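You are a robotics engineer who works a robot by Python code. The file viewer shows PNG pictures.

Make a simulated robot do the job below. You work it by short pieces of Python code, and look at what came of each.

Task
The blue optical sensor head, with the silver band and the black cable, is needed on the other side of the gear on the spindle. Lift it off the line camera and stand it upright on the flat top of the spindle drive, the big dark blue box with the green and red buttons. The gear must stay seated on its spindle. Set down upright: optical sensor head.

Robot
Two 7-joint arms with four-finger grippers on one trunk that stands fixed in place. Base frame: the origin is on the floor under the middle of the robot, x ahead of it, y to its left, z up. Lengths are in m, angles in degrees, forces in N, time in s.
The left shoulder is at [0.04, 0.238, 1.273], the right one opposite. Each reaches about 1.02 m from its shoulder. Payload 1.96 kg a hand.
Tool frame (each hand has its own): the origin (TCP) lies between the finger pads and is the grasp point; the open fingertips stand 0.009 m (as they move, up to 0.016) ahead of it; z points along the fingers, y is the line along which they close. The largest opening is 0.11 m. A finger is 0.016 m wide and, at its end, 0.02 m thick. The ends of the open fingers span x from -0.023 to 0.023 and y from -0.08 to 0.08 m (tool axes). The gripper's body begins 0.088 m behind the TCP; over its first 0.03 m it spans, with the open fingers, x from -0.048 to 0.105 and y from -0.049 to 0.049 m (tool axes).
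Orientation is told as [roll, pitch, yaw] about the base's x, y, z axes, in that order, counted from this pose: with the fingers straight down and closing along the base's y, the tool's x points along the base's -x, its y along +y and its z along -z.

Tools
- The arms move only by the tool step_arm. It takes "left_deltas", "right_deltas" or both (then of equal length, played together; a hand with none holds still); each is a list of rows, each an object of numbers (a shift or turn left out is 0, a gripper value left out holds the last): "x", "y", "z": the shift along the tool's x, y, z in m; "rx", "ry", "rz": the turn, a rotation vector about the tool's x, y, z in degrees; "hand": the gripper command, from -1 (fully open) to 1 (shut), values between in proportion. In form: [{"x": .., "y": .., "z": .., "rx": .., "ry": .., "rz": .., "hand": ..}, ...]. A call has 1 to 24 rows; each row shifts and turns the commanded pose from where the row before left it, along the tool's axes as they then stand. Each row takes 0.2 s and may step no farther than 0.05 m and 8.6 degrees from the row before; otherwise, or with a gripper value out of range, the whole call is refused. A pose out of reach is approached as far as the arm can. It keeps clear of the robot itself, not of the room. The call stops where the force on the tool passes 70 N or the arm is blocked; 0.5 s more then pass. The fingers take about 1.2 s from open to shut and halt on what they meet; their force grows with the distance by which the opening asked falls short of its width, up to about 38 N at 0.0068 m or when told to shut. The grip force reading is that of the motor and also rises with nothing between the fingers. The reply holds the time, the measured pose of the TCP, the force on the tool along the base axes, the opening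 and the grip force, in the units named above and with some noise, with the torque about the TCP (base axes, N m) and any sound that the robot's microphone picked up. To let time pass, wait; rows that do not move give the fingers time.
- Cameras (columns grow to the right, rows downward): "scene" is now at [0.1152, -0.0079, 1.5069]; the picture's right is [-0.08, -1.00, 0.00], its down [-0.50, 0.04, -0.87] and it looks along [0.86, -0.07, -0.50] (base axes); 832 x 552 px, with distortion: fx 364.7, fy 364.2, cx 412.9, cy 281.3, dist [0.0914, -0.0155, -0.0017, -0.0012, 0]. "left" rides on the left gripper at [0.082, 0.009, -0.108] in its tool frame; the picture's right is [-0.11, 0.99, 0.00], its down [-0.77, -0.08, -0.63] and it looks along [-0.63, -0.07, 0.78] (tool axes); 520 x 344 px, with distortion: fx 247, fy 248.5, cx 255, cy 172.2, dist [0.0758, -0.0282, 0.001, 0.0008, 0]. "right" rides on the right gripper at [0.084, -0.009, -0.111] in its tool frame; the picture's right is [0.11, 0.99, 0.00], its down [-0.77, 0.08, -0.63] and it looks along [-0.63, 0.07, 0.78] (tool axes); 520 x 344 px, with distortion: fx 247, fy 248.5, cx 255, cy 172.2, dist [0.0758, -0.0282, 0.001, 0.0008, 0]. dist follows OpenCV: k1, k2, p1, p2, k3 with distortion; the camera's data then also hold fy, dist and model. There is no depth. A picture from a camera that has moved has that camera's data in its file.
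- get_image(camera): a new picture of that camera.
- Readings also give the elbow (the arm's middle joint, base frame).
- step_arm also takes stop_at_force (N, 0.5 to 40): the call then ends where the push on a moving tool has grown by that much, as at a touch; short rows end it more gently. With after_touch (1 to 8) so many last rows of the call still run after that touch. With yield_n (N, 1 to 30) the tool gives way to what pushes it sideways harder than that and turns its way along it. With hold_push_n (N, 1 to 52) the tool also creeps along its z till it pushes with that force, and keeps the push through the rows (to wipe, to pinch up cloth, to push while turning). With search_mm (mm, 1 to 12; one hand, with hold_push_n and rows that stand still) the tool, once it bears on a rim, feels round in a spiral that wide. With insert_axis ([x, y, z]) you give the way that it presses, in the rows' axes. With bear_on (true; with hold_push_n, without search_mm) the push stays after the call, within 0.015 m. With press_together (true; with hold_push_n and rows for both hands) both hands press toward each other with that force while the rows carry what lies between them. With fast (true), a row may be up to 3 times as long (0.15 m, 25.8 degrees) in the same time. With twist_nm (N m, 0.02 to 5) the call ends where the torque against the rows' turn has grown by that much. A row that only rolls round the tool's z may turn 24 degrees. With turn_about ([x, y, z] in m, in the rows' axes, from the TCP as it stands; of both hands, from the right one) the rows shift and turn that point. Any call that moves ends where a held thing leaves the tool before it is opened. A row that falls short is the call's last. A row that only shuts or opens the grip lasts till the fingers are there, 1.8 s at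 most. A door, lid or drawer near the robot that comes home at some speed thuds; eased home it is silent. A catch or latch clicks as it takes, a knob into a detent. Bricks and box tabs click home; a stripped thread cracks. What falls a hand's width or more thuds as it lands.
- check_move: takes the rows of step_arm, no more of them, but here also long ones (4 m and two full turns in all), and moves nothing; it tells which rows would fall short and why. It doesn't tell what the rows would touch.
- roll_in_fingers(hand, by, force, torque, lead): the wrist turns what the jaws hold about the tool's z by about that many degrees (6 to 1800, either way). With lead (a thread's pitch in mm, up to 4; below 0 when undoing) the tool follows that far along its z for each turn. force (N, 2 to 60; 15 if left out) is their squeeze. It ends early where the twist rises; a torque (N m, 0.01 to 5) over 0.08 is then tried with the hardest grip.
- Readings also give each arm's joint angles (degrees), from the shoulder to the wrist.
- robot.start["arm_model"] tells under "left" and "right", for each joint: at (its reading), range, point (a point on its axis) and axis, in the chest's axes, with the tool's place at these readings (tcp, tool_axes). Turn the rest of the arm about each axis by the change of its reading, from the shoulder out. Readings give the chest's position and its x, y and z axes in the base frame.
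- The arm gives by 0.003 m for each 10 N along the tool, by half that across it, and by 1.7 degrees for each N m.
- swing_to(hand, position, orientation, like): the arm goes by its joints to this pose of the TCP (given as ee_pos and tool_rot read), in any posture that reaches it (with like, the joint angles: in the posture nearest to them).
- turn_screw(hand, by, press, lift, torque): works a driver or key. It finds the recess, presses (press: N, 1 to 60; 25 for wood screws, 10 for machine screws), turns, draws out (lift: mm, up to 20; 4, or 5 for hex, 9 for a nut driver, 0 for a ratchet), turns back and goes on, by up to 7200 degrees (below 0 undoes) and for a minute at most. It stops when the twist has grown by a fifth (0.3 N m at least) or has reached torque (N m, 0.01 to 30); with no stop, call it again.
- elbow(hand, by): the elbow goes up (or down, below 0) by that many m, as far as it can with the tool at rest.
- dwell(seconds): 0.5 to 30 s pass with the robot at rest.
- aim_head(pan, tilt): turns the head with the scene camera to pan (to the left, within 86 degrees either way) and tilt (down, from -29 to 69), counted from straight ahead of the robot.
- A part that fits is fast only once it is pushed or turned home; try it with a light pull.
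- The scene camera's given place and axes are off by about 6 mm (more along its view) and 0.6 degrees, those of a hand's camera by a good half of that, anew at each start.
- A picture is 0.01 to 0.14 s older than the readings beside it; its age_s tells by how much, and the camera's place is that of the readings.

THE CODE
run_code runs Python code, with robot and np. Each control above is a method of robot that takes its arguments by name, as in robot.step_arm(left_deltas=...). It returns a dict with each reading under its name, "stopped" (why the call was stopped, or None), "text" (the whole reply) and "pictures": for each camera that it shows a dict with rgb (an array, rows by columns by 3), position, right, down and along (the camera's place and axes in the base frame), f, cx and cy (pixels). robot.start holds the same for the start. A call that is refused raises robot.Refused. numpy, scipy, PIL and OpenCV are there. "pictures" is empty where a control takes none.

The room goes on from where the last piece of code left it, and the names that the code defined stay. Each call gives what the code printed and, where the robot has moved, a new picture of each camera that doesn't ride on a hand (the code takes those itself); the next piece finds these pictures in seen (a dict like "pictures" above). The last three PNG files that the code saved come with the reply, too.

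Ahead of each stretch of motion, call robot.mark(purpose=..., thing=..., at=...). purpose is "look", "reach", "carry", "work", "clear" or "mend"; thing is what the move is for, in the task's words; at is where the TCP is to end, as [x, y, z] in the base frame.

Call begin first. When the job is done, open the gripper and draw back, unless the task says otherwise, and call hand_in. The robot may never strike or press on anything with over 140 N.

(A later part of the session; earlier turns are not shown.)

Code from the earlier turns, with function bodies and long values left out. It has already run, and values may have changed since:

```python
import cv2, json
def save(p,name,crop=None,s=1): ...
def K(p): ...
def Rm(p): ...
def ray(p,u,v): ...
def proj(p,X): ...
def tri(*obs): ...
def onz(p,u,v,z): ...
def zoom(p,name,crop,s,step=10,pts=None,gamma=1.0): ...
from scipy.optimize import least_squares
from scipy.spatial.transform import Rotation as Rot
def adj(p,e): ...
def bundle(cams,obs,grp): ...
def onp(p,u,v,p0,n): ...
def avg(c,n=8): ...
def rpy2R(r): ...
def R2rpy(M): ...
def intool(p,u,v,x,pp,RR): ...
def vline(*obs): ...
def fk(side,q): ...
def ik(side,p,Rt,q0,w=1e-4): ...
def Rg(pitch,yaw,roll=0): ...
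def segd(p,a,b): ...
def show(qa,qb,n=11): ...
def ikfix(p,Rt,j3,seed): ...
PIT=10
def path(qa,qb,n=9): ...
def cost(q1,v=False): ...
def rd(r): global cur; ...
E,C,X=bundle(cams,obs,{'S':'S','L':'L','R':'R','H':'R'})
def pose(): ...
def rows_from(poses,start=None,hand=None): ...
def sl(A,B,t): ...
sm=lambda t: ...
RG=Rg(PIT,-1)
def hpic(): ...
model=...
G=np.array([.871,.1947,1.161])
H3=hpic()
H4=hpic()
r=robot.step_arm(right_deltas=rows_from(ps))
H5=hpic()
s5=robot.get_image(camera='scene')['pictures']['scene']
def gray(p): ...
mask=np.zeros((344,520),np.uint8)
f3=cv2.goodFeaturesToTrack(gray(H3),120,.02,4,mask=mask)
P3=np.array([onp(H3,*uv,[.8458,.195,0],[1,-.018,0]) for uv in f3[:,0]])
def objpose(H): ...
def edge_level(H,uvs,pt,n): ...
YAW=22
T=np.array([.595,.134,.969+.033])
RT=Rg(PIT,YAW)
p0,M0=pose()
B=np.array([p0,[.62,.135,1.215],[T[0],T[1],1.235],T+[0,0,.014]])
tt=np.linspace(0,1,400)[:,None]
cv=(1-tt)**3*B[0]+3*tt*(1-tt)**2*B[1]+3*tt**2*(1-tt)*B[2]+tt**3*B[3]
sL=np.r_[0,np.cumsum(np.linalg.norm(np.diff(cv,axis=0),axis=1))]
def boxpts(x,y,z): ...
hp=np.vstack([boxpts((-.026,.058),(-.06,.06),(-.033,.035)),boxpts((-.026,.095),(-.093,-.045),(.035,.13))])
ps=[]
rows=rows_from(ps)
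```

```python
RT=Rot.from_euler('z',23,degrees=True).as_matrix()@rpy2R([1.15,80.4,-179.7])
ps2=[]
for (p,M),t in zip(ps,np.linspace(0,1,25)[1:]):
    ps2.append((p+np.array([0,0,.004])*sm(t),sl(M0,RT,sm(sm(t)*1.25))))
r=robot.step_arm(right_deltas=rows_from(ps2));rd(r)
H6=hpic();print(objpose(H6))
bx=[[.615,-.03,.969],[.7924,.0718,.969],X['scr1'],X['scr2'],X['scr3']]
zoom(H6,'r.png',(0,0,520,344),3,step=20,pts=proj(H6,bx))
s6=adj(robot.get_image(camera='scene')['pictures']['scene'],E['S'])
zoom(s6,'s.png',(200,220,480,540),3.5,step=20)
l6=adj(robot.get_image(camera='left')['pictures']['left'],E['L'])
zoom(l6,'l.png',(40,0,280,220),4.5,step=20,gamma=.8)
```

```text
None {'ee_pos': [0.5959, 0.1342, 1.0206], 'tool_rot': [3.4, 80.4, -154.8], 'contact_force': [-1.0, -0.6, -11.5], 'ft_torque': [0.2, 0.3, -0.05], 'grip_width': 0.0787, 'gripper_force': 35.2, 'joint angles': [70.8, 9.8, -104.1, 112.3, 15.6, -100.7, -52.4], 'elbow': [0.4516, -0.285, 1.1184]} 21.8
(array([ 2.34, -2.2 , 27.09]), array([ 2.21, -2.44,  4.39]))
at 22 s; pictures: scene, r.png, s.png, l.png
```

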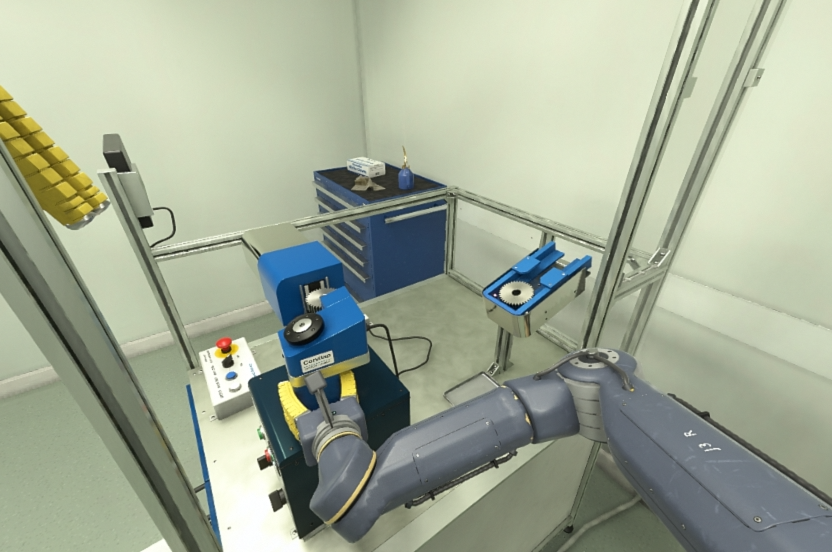

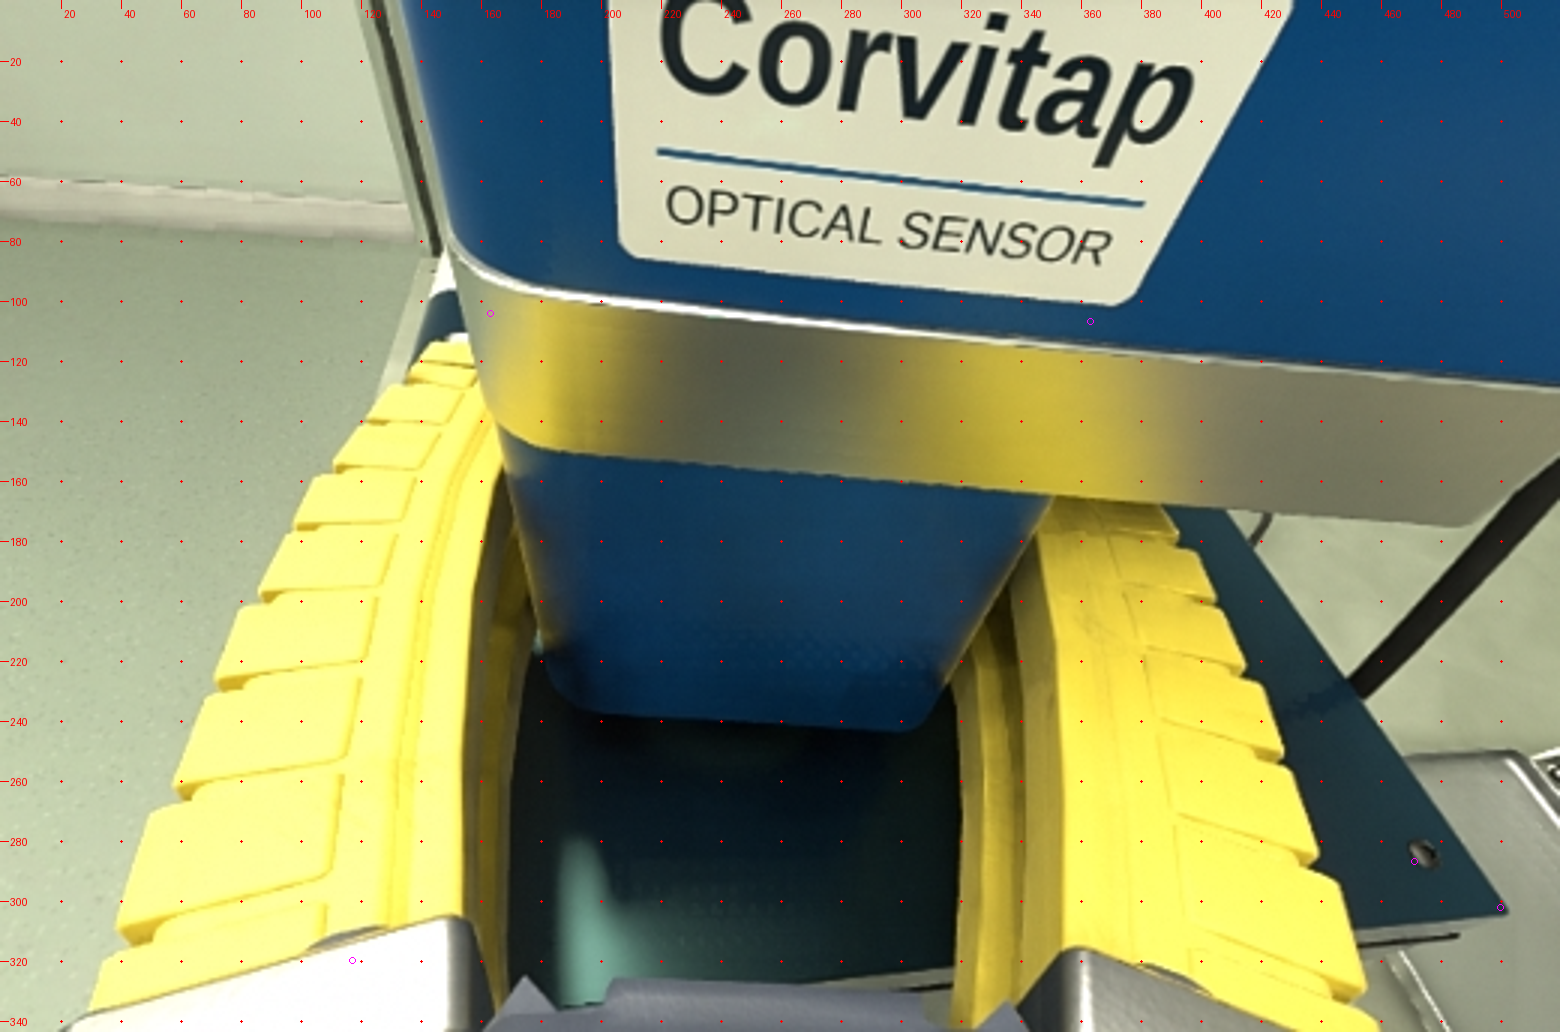

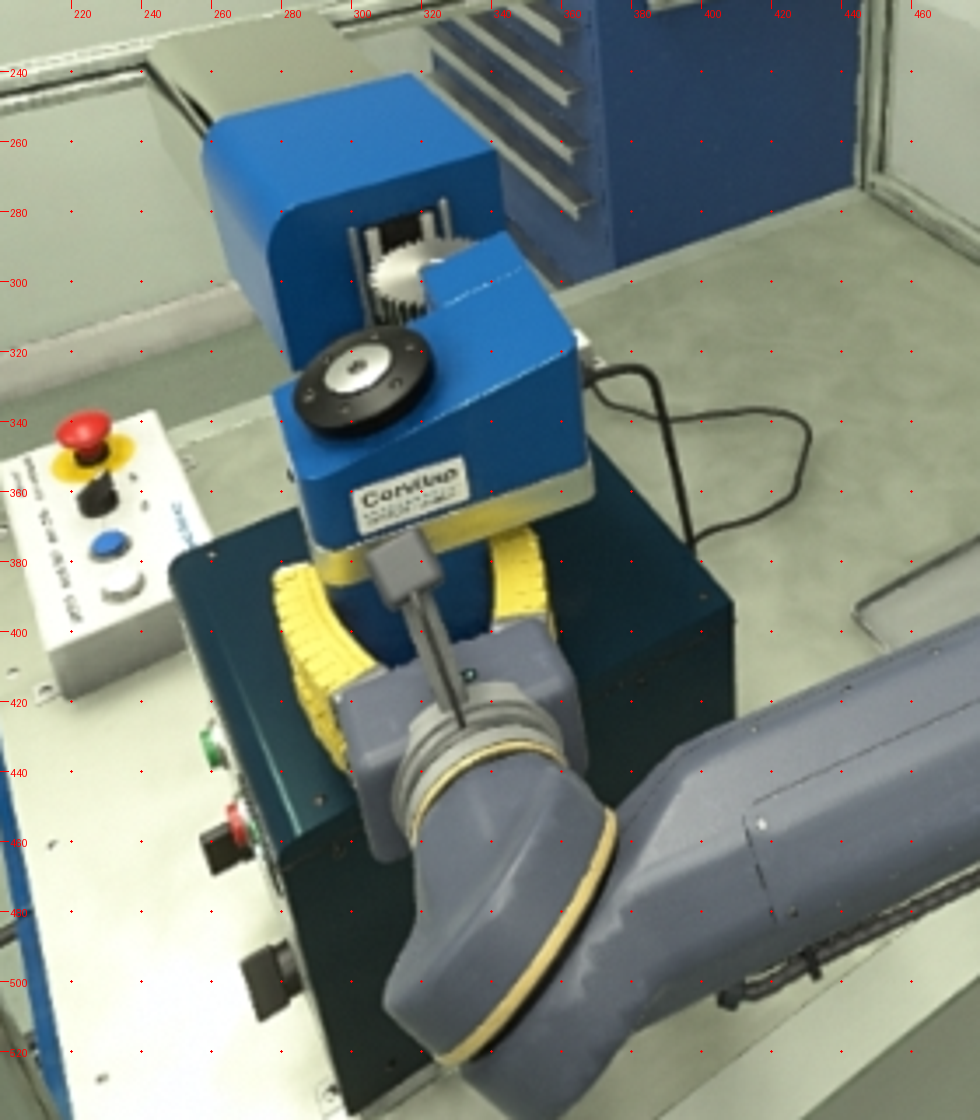

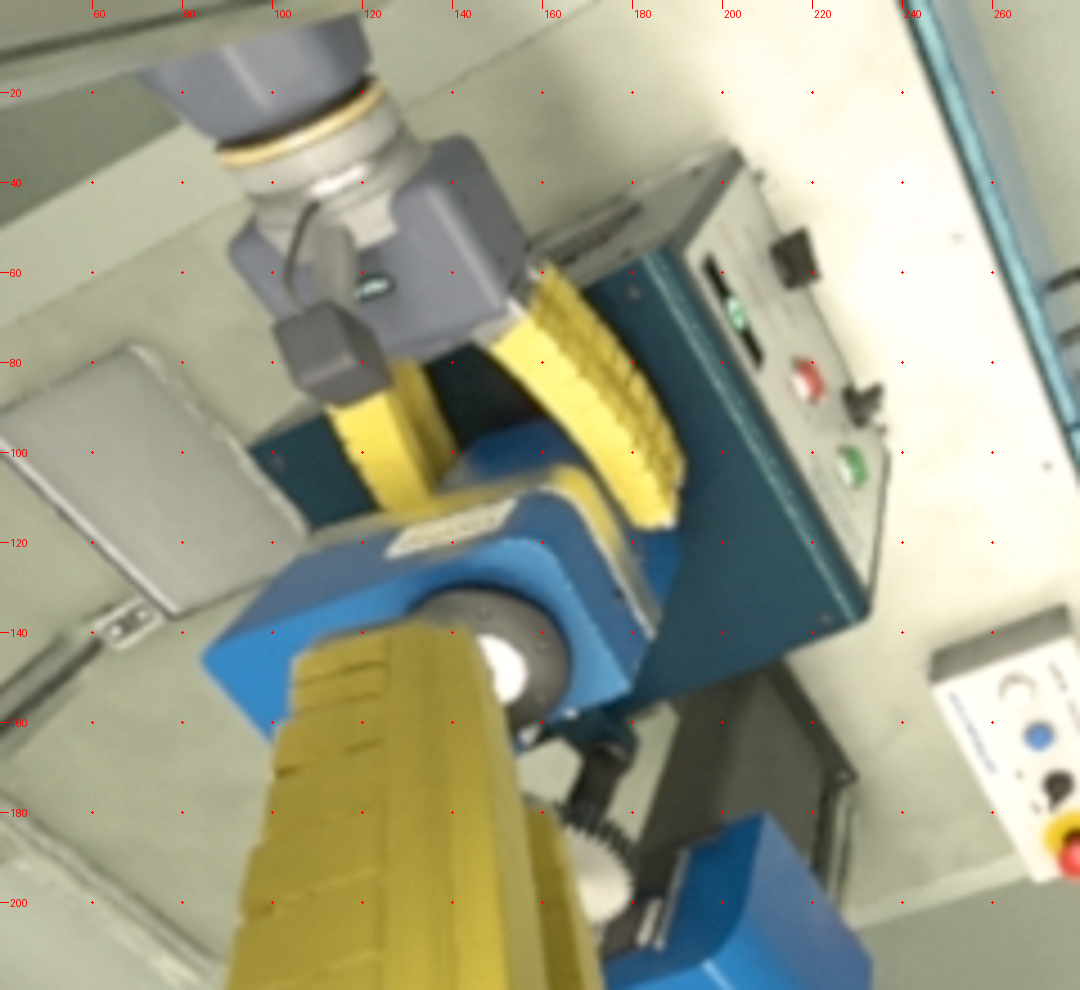

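```python
def gray(p):
    g=cv2.cvtColor(p['rgb'],cv2.COLOR_RGB2GRAY).astype(float);a,b=np.percentile(g[3:95,195:400],[5,90])
    return np.clip((g-a)/(b-a)*200+20,0,255).astype(np.uint8)
o=objpose(H6);print(o)
if np.abs(o[0][:2]).max()<1.0:
    p0,M0=pose()
    dz=np.cumsum([.004,.004,.003,.002]+[.0012]*10)
    r=robot.step_arm(right_deltas=rows_from([(p0-[0,0,d],sl(M0,RT,min(1,d/.012))) for d in dz]),stop_at_force=6);rd(r)
    H7=hpic();print(objpose(H7))
    zoom(H7,'r.png',(0,0,520,344),2,step=20)
    for i in range(2):
        g=robot.get_image(camera='right');print({k:g[k] for k in g if k in('right_contact_force','right_ft_torque','right_ee_pos')})
```

```text
(array([ 0.37, -1.49, 23.25]), array([ 0.43, -1.35,  0.56]))
at 22 s; pictures: none, as the robot has not moved
```

```python
def objpose(H,v=False):
    f,okk,_=cv2.calcOpticalFlowPyrLK(gray(H3),gray(H),f3,None,winSize=(15,15),maxLevel=1)
    d=(f-f3)[:,0];k=(okk[:,0]==1)&(np.linalg.norm(d-np.median(d,0),axis=1)<3)
    if v: print(len(k),k.sum(),np.median(d,0),d[k].std(0))
    c0=P3.mean(0)
    rv=Rot.from_matrix(Rm(H3)).as_rotvec();tv=Rm(H3)@(c0-H3['position'])
    def res(x): return (cv2.projectPoints(P3[k]-c0,x[:3],x[3:],K(H),np.array(H['dist']))[0][:,0]-f[k,0]).ravel()
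    s=least_squares(res,np.r_[rv,tv],loss='cauchy',f_scale=.2,x_scale=[1,1,1,.1,.1,.1])
    Mo=Rot.from_rotvec(s.x[:3]).as_matrix()
    return np.degrees(Rot.from_matrix(Rm(H).T@Mo).as_rotvec()).round(2),np.degrees(Rot.from_matrix(Rm(H3).T@Mo).as_rotvec()).round(2)
for H in (H4,H5,H6): print(objpose(H,True))
```

```text
120 120 [3.3693237 0.810338 ] [0.3507865  0.06837354]
(array([ 0.02, -0.09,  0.04]), array([-0.07, -0.02, -0.1 ]))
120 120 [3.4033585 0.6396923] [0.31702238 0.06155356]
(array([0.38, 0.42, 0.04]), array([-0.07,  0.04, -0.13]))
120 120 [ 3.6591492  -0.00874329] [0.27267396 0.10527256]
(array([-0.41,  0.13, 22.53]), array([-0.02,  0.38, -0.15]))
at 22 s; pictures: none, as the robot has not moved
```

```python
p0,M0=pose()
dz=np.cumsum([.004,.004,.003,.002]+[.0012]*10)
r=robot.step_arm(right_deltas=rows_from([(p0-[0,0,d],M0) for d in dz]),stop_at_force=7);rd(r)
H7=hpic();print(objpose(H7,True))
zoom(H7,'r.png',(0,0,520,344),2,step=20)
for i in range(3):
    g=robot.get_image(camera='right');print({k:g[k] for k in g if k in('right_contact_force','right_ft_torque','right_ee_pos')})
```

```text
stopped in row 10 (right hand): the force on the tool changed by as much as was asked; the commanded pose now lies on the row's line, as far along as the tool got {'ee_pos': [0.5952, 0.1353, 1.004], 'tool_rot': [2.4, 80.5, -155.7], 'contact_force': [0.2, -0.1, -9.4], 'ft_torque': [0.33, 0.25, -0.02], 'grip_width': 0.0787, 'gripper_force': 35.3, 'joint angles': [69.5, 9.6, -105.1, 110.8, 13.3, -99.7, -51.6], 'elbow': [0.4508, -0.2803, 1.1119]} 24.3
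120 120 [ 3.6886444  -0.09844971] [0.2720849  0.10430642]
(array([-0.23,  0.18, 22.57]), array([-0.01,  0.37, -0.17]))
{}
{}
{}
at 24 s; pictures: scene, r.png
```

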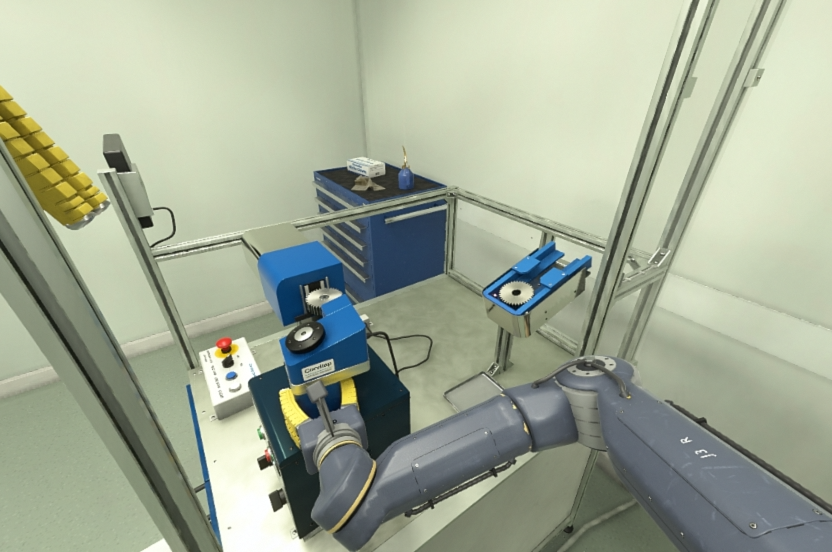

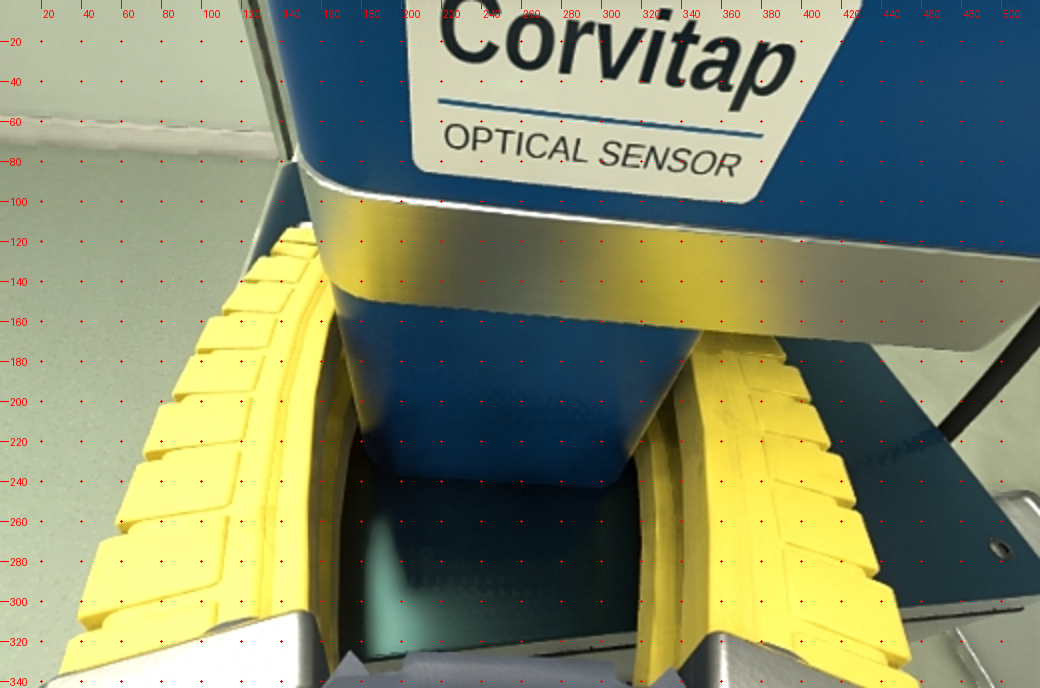

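```python
p0,M0=pose()
r=robot.step_arm(right_deltas=rows_from([(p0-[0,0,d],M0) for d in (.0007,.0014)])+[{},{}]);rd(r)
if r['right_mean force'][2]>-5:
    robot.mark(purpose='clear',thing='optical sensor head',at=[.49,.075,1.08])
    r=robot.step_arm(right_deltas=[{'hand':h} for h in (-.38,-.46,-.54,-.65,-.8,-1)]);rd(r)
H8=hpic();print(objpose(H8,True))
zoom(H8,'r.png',(0,0,520,344),2,step=20)
```

```text
None {'ee_pos': [0.5949, 0.1353, 1.0039], 'tool_rot': [1.8, 80.8, -156.5], 'contact_force': [0.9, -0.3, -5.0], 'mean force': [1.55, -0.75, -5.3], 'ft_torque': [0.38, 0.11, -0.08], 'grip_width': 0.0787, 'gripper_force': 35.5, 'joint angles': [69.3, 9.5, -105.1, 110.7, 13.1, -99.8, -51.5], 'elbow': [0.4518, -0.279, 1.1074]} 25.2
120 120 [ 3.6845856  -0.07691765] [0.26883152 0.09834497]
(array([-0.1 ,  0.07, 22.46]), array([-0.01,  0.38, -0.18]))
at 25 s; pictures: scene, r.png
```

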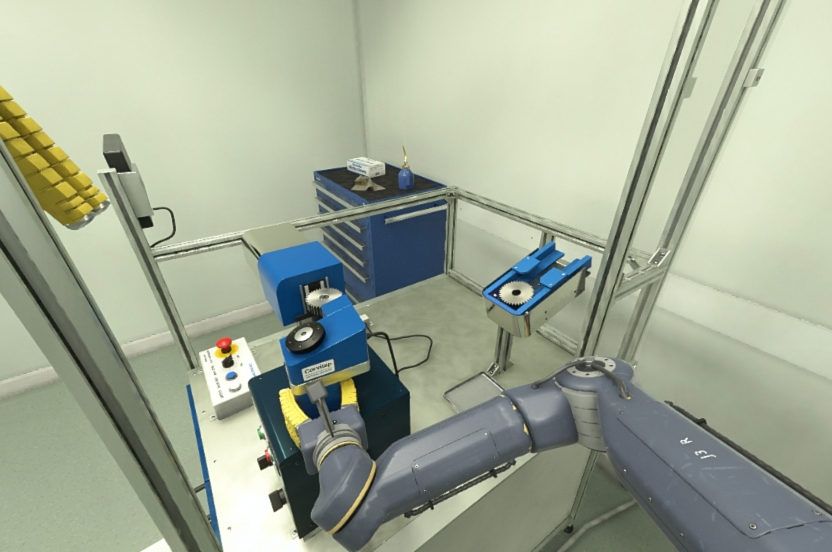

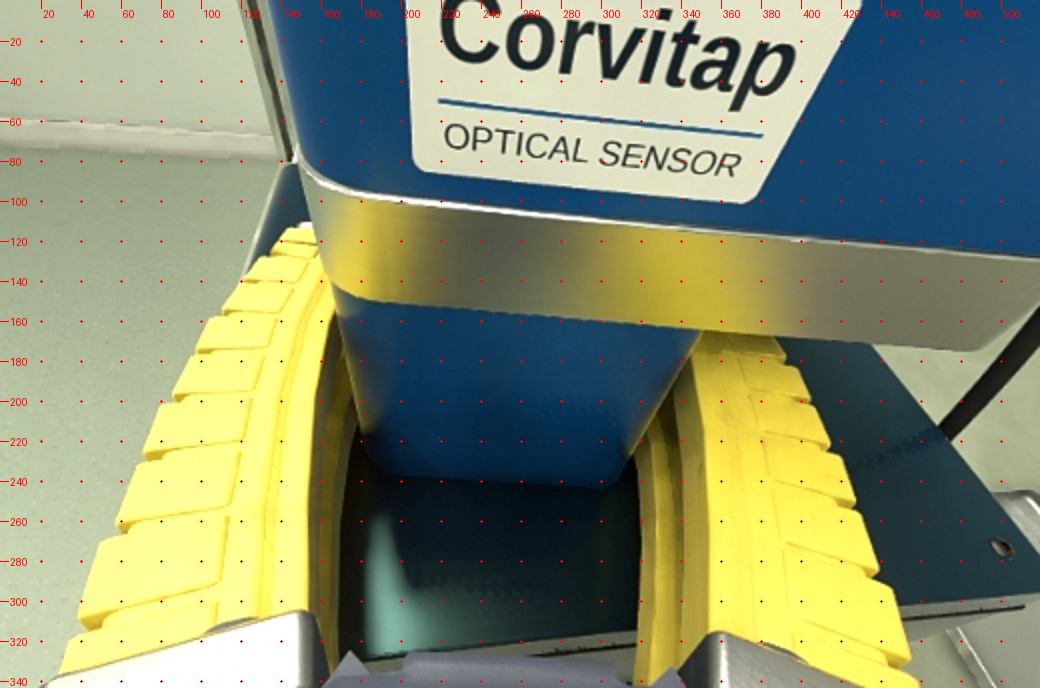

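```python
p0,M0=pose()
robot.mark(purpose='clear',thing='optical sensor head',at=[.49,.075,1.08])
r=robot.step_arm(right_deltas=rows_from([(p0-[0,0,.001],M0)])+[{'hand':h} for h in (-.38,-.46,-.54,-.65,-.8,-1)]);rd(r)
H8=hpic();print(objpose(H8,True))
zoom(H8,'r.png',(0,0,520,344),2,step=20)
```

```text
None {'ee_pos': [0.5942, 0.1354, 1.0], 'tool_rot': [3.9, 80.6, -154.5], 'contact_force': [-0.6, 0.0, 0.2], 'mean force': [-0.25, -0.22, 0.06], 'ft_torque': [0.0, 0.01, 0.01], 'grip_width': 0.1099, 'gripper_force': 0.1, 'joint angles': [69.2, 9.5, -105.3, 110.4, 12.9, -99.7, -51.6], 'elbow': [0.4496, -0.2813, 1.1083]} 27.9
120 35 [  6.5933075 -10.149101 ] [1.4510193 1.5715163]
(array([ 2.000e-02, -3.000e-01,  2.219e+01]), array([ 0.32,  0.08, -0.37]))
at 28 s; pictures: scene, r.png
```

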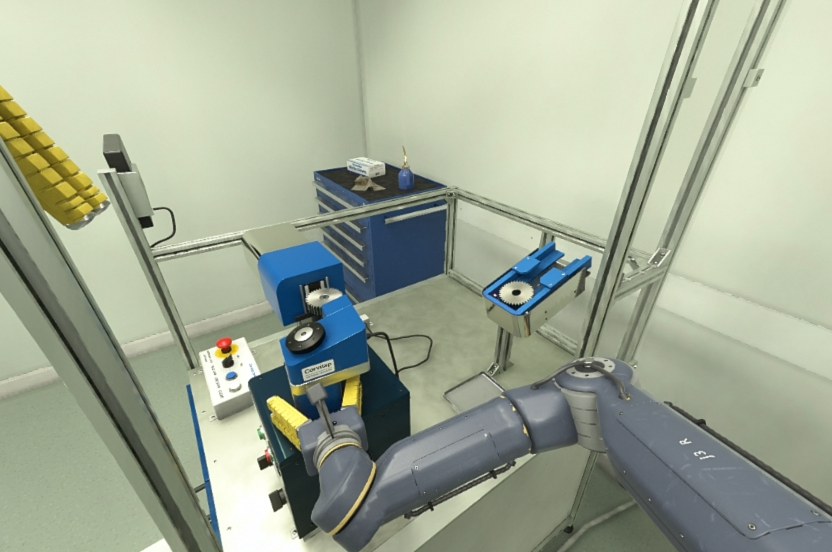

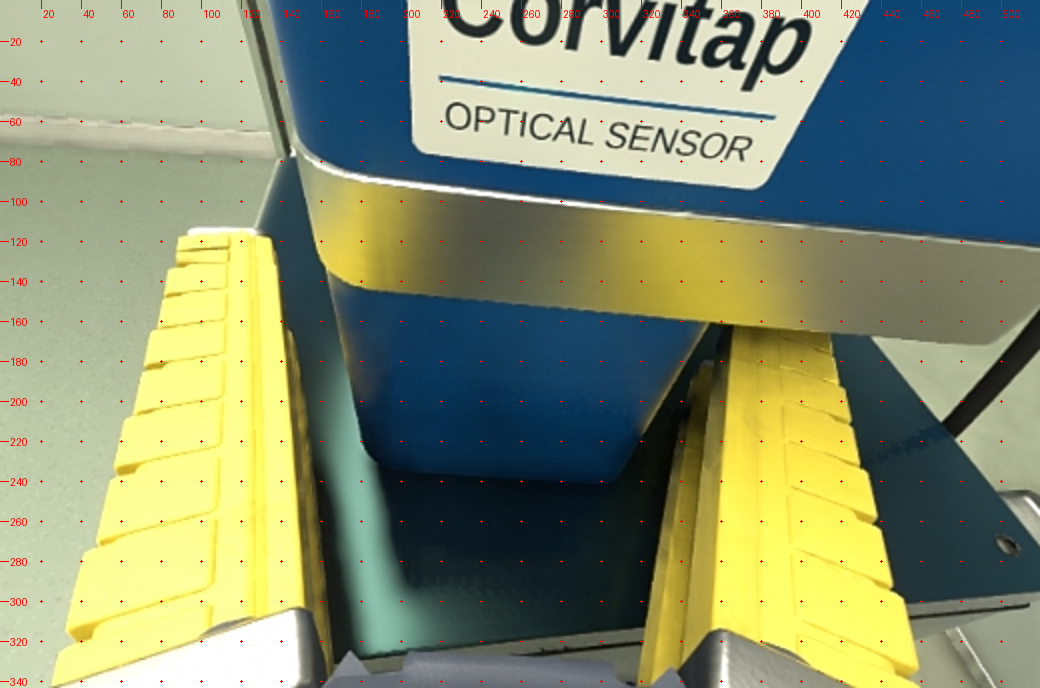

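```python
p0,M0=pose();z=M0[:,2]
end=np.array([.49,.07,1.04])
robot.mark(purpose='clear',thing='optical sensor head',at=end.tolist())
B=np.array([p0,p0-z*.05,p0-z*.095,end])
ps=[]
for t in np.linspace(0,1,11)[1:]:
    s=sm(t);ps.append(((1-s)**3*B[0]+3*s*(1-s)**2*B[1]+3*s*s*(1-s)*B[2]+s**3*B[3],M0))
rows=rows_from(ps);c=robot.check_move(right_deltas=rows)['text'];print(c)
if 'every row' in c:
    r=robot.step_arm(right_deltas=rows);rd(r);print(r['text'][-200:])
H9=hpic();zoom(H9,'r.png',(0,0,520,344),2,step=1000)
s9=adj(robot.get_image(camera='scene')['pictures']['scene'],E['S'])
zoom(s9,'s.png',(200,220,480,540),3.5,step=1000,pts=proj(s9,[X['gear']]))
l9=adj(robot.get_image(camera='left')['pictures']['left'],E['L'])
zoom(l9,'l.png',(40,0,280,220),4.5,step=1000,gamma=.8)
```

```text
every row is in reach
None {'ee_pos': [0.4894, 0.0696, 1.0406], 'tool_rot': [3.8, 80.5, -154.3], 'contact_force': [0.4, 0.3, -1.1], 'ft_torque': [0.03, 0.01, 0.02], 'grip_width': 0.1099, 'gripper_force': 0.1, 'joint angles': [61.5, 16.1, -100.5, 133.3, 17.4, -120.0, -54.6], 'elbow': [0.4199, -0.3307, 1.0567]} 30.4
 joints allow a turn about the tool's z of: [210.0, -200.0]
chest position: [0.0009, 0.0006, 1.2729]
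chest axes: [[1.0, 0.0, 0.0], [0.0, 1.0, -0.0001], [0.0, 0.0001, 1.0]]
head pan, tilt: [-4.7, 30.1]
at 30 s; pictures: scene, r.png, s.png, l.png
```

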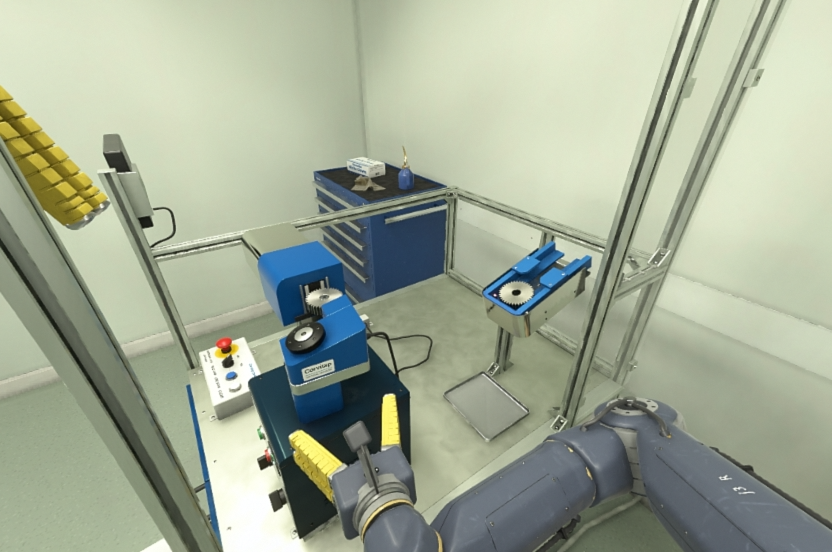

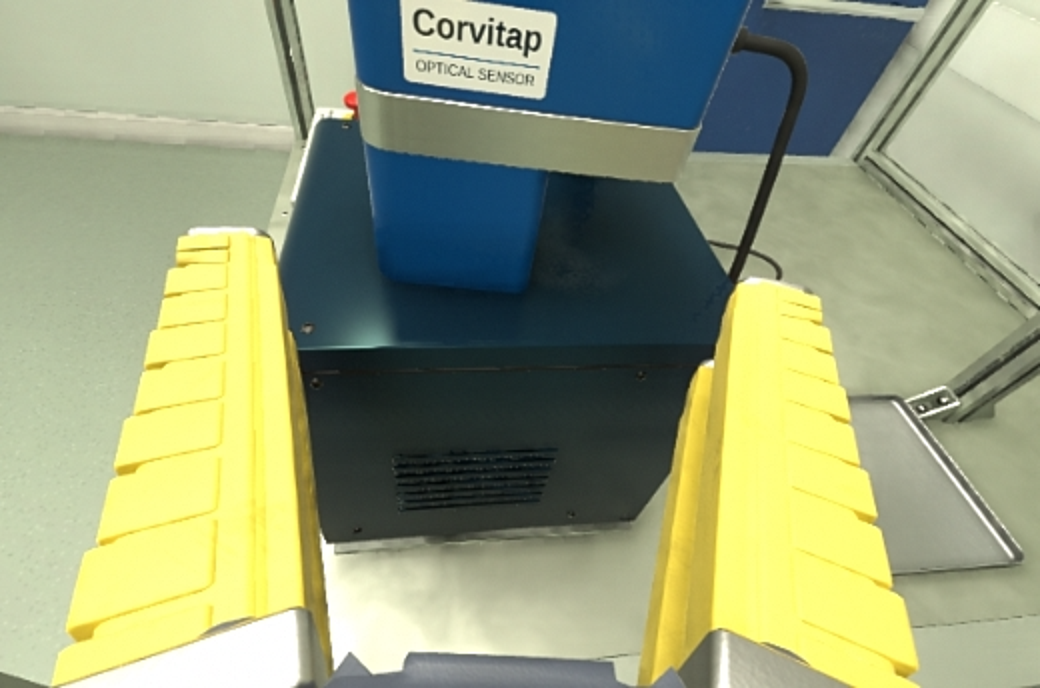

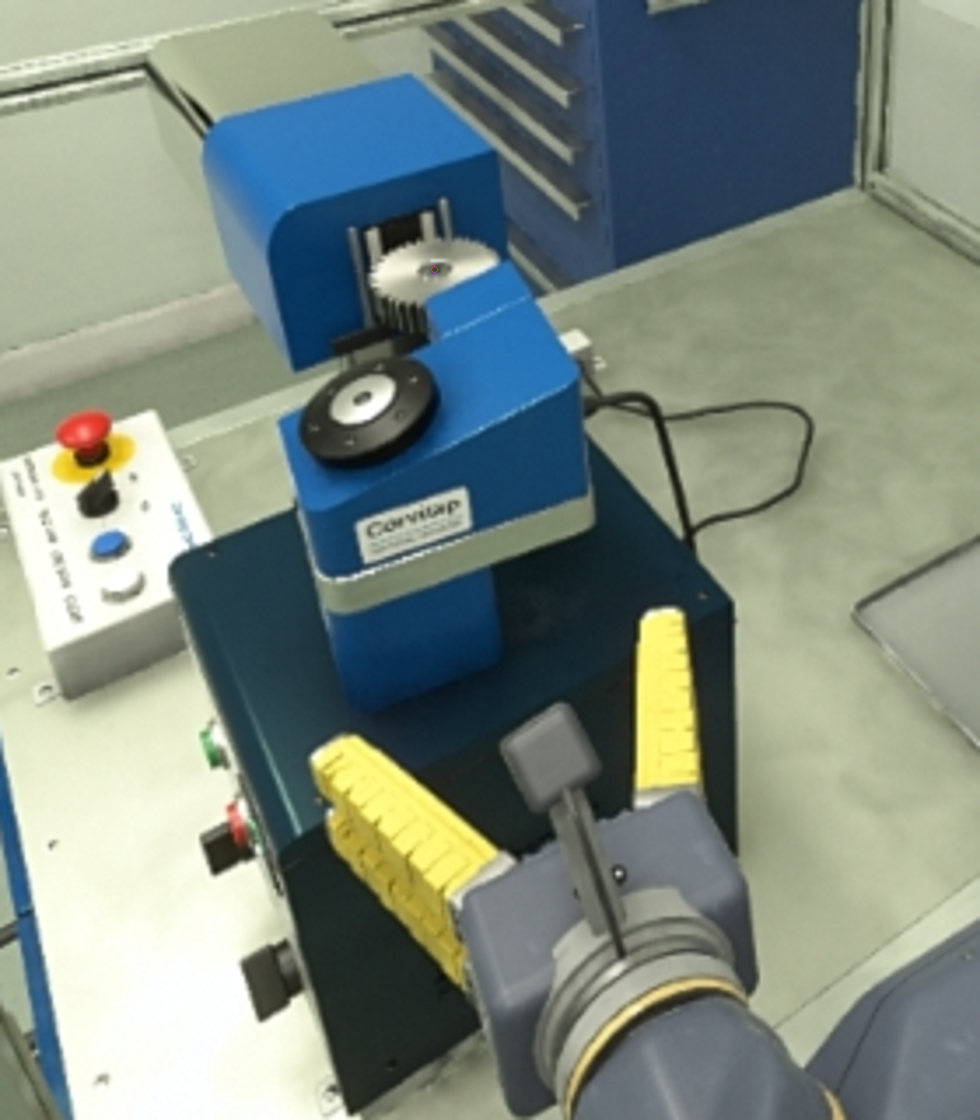

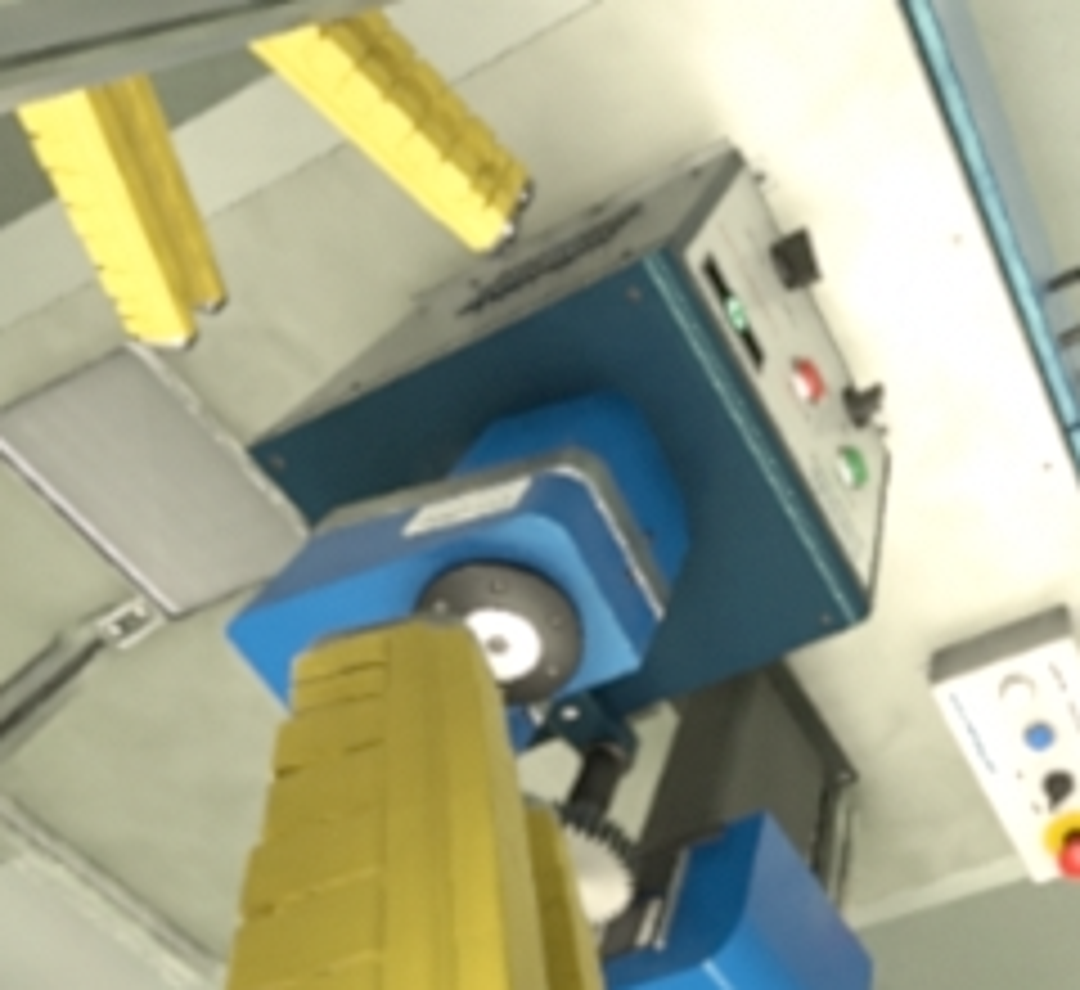

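Request:
hand_in()

```text
Handed in.
```

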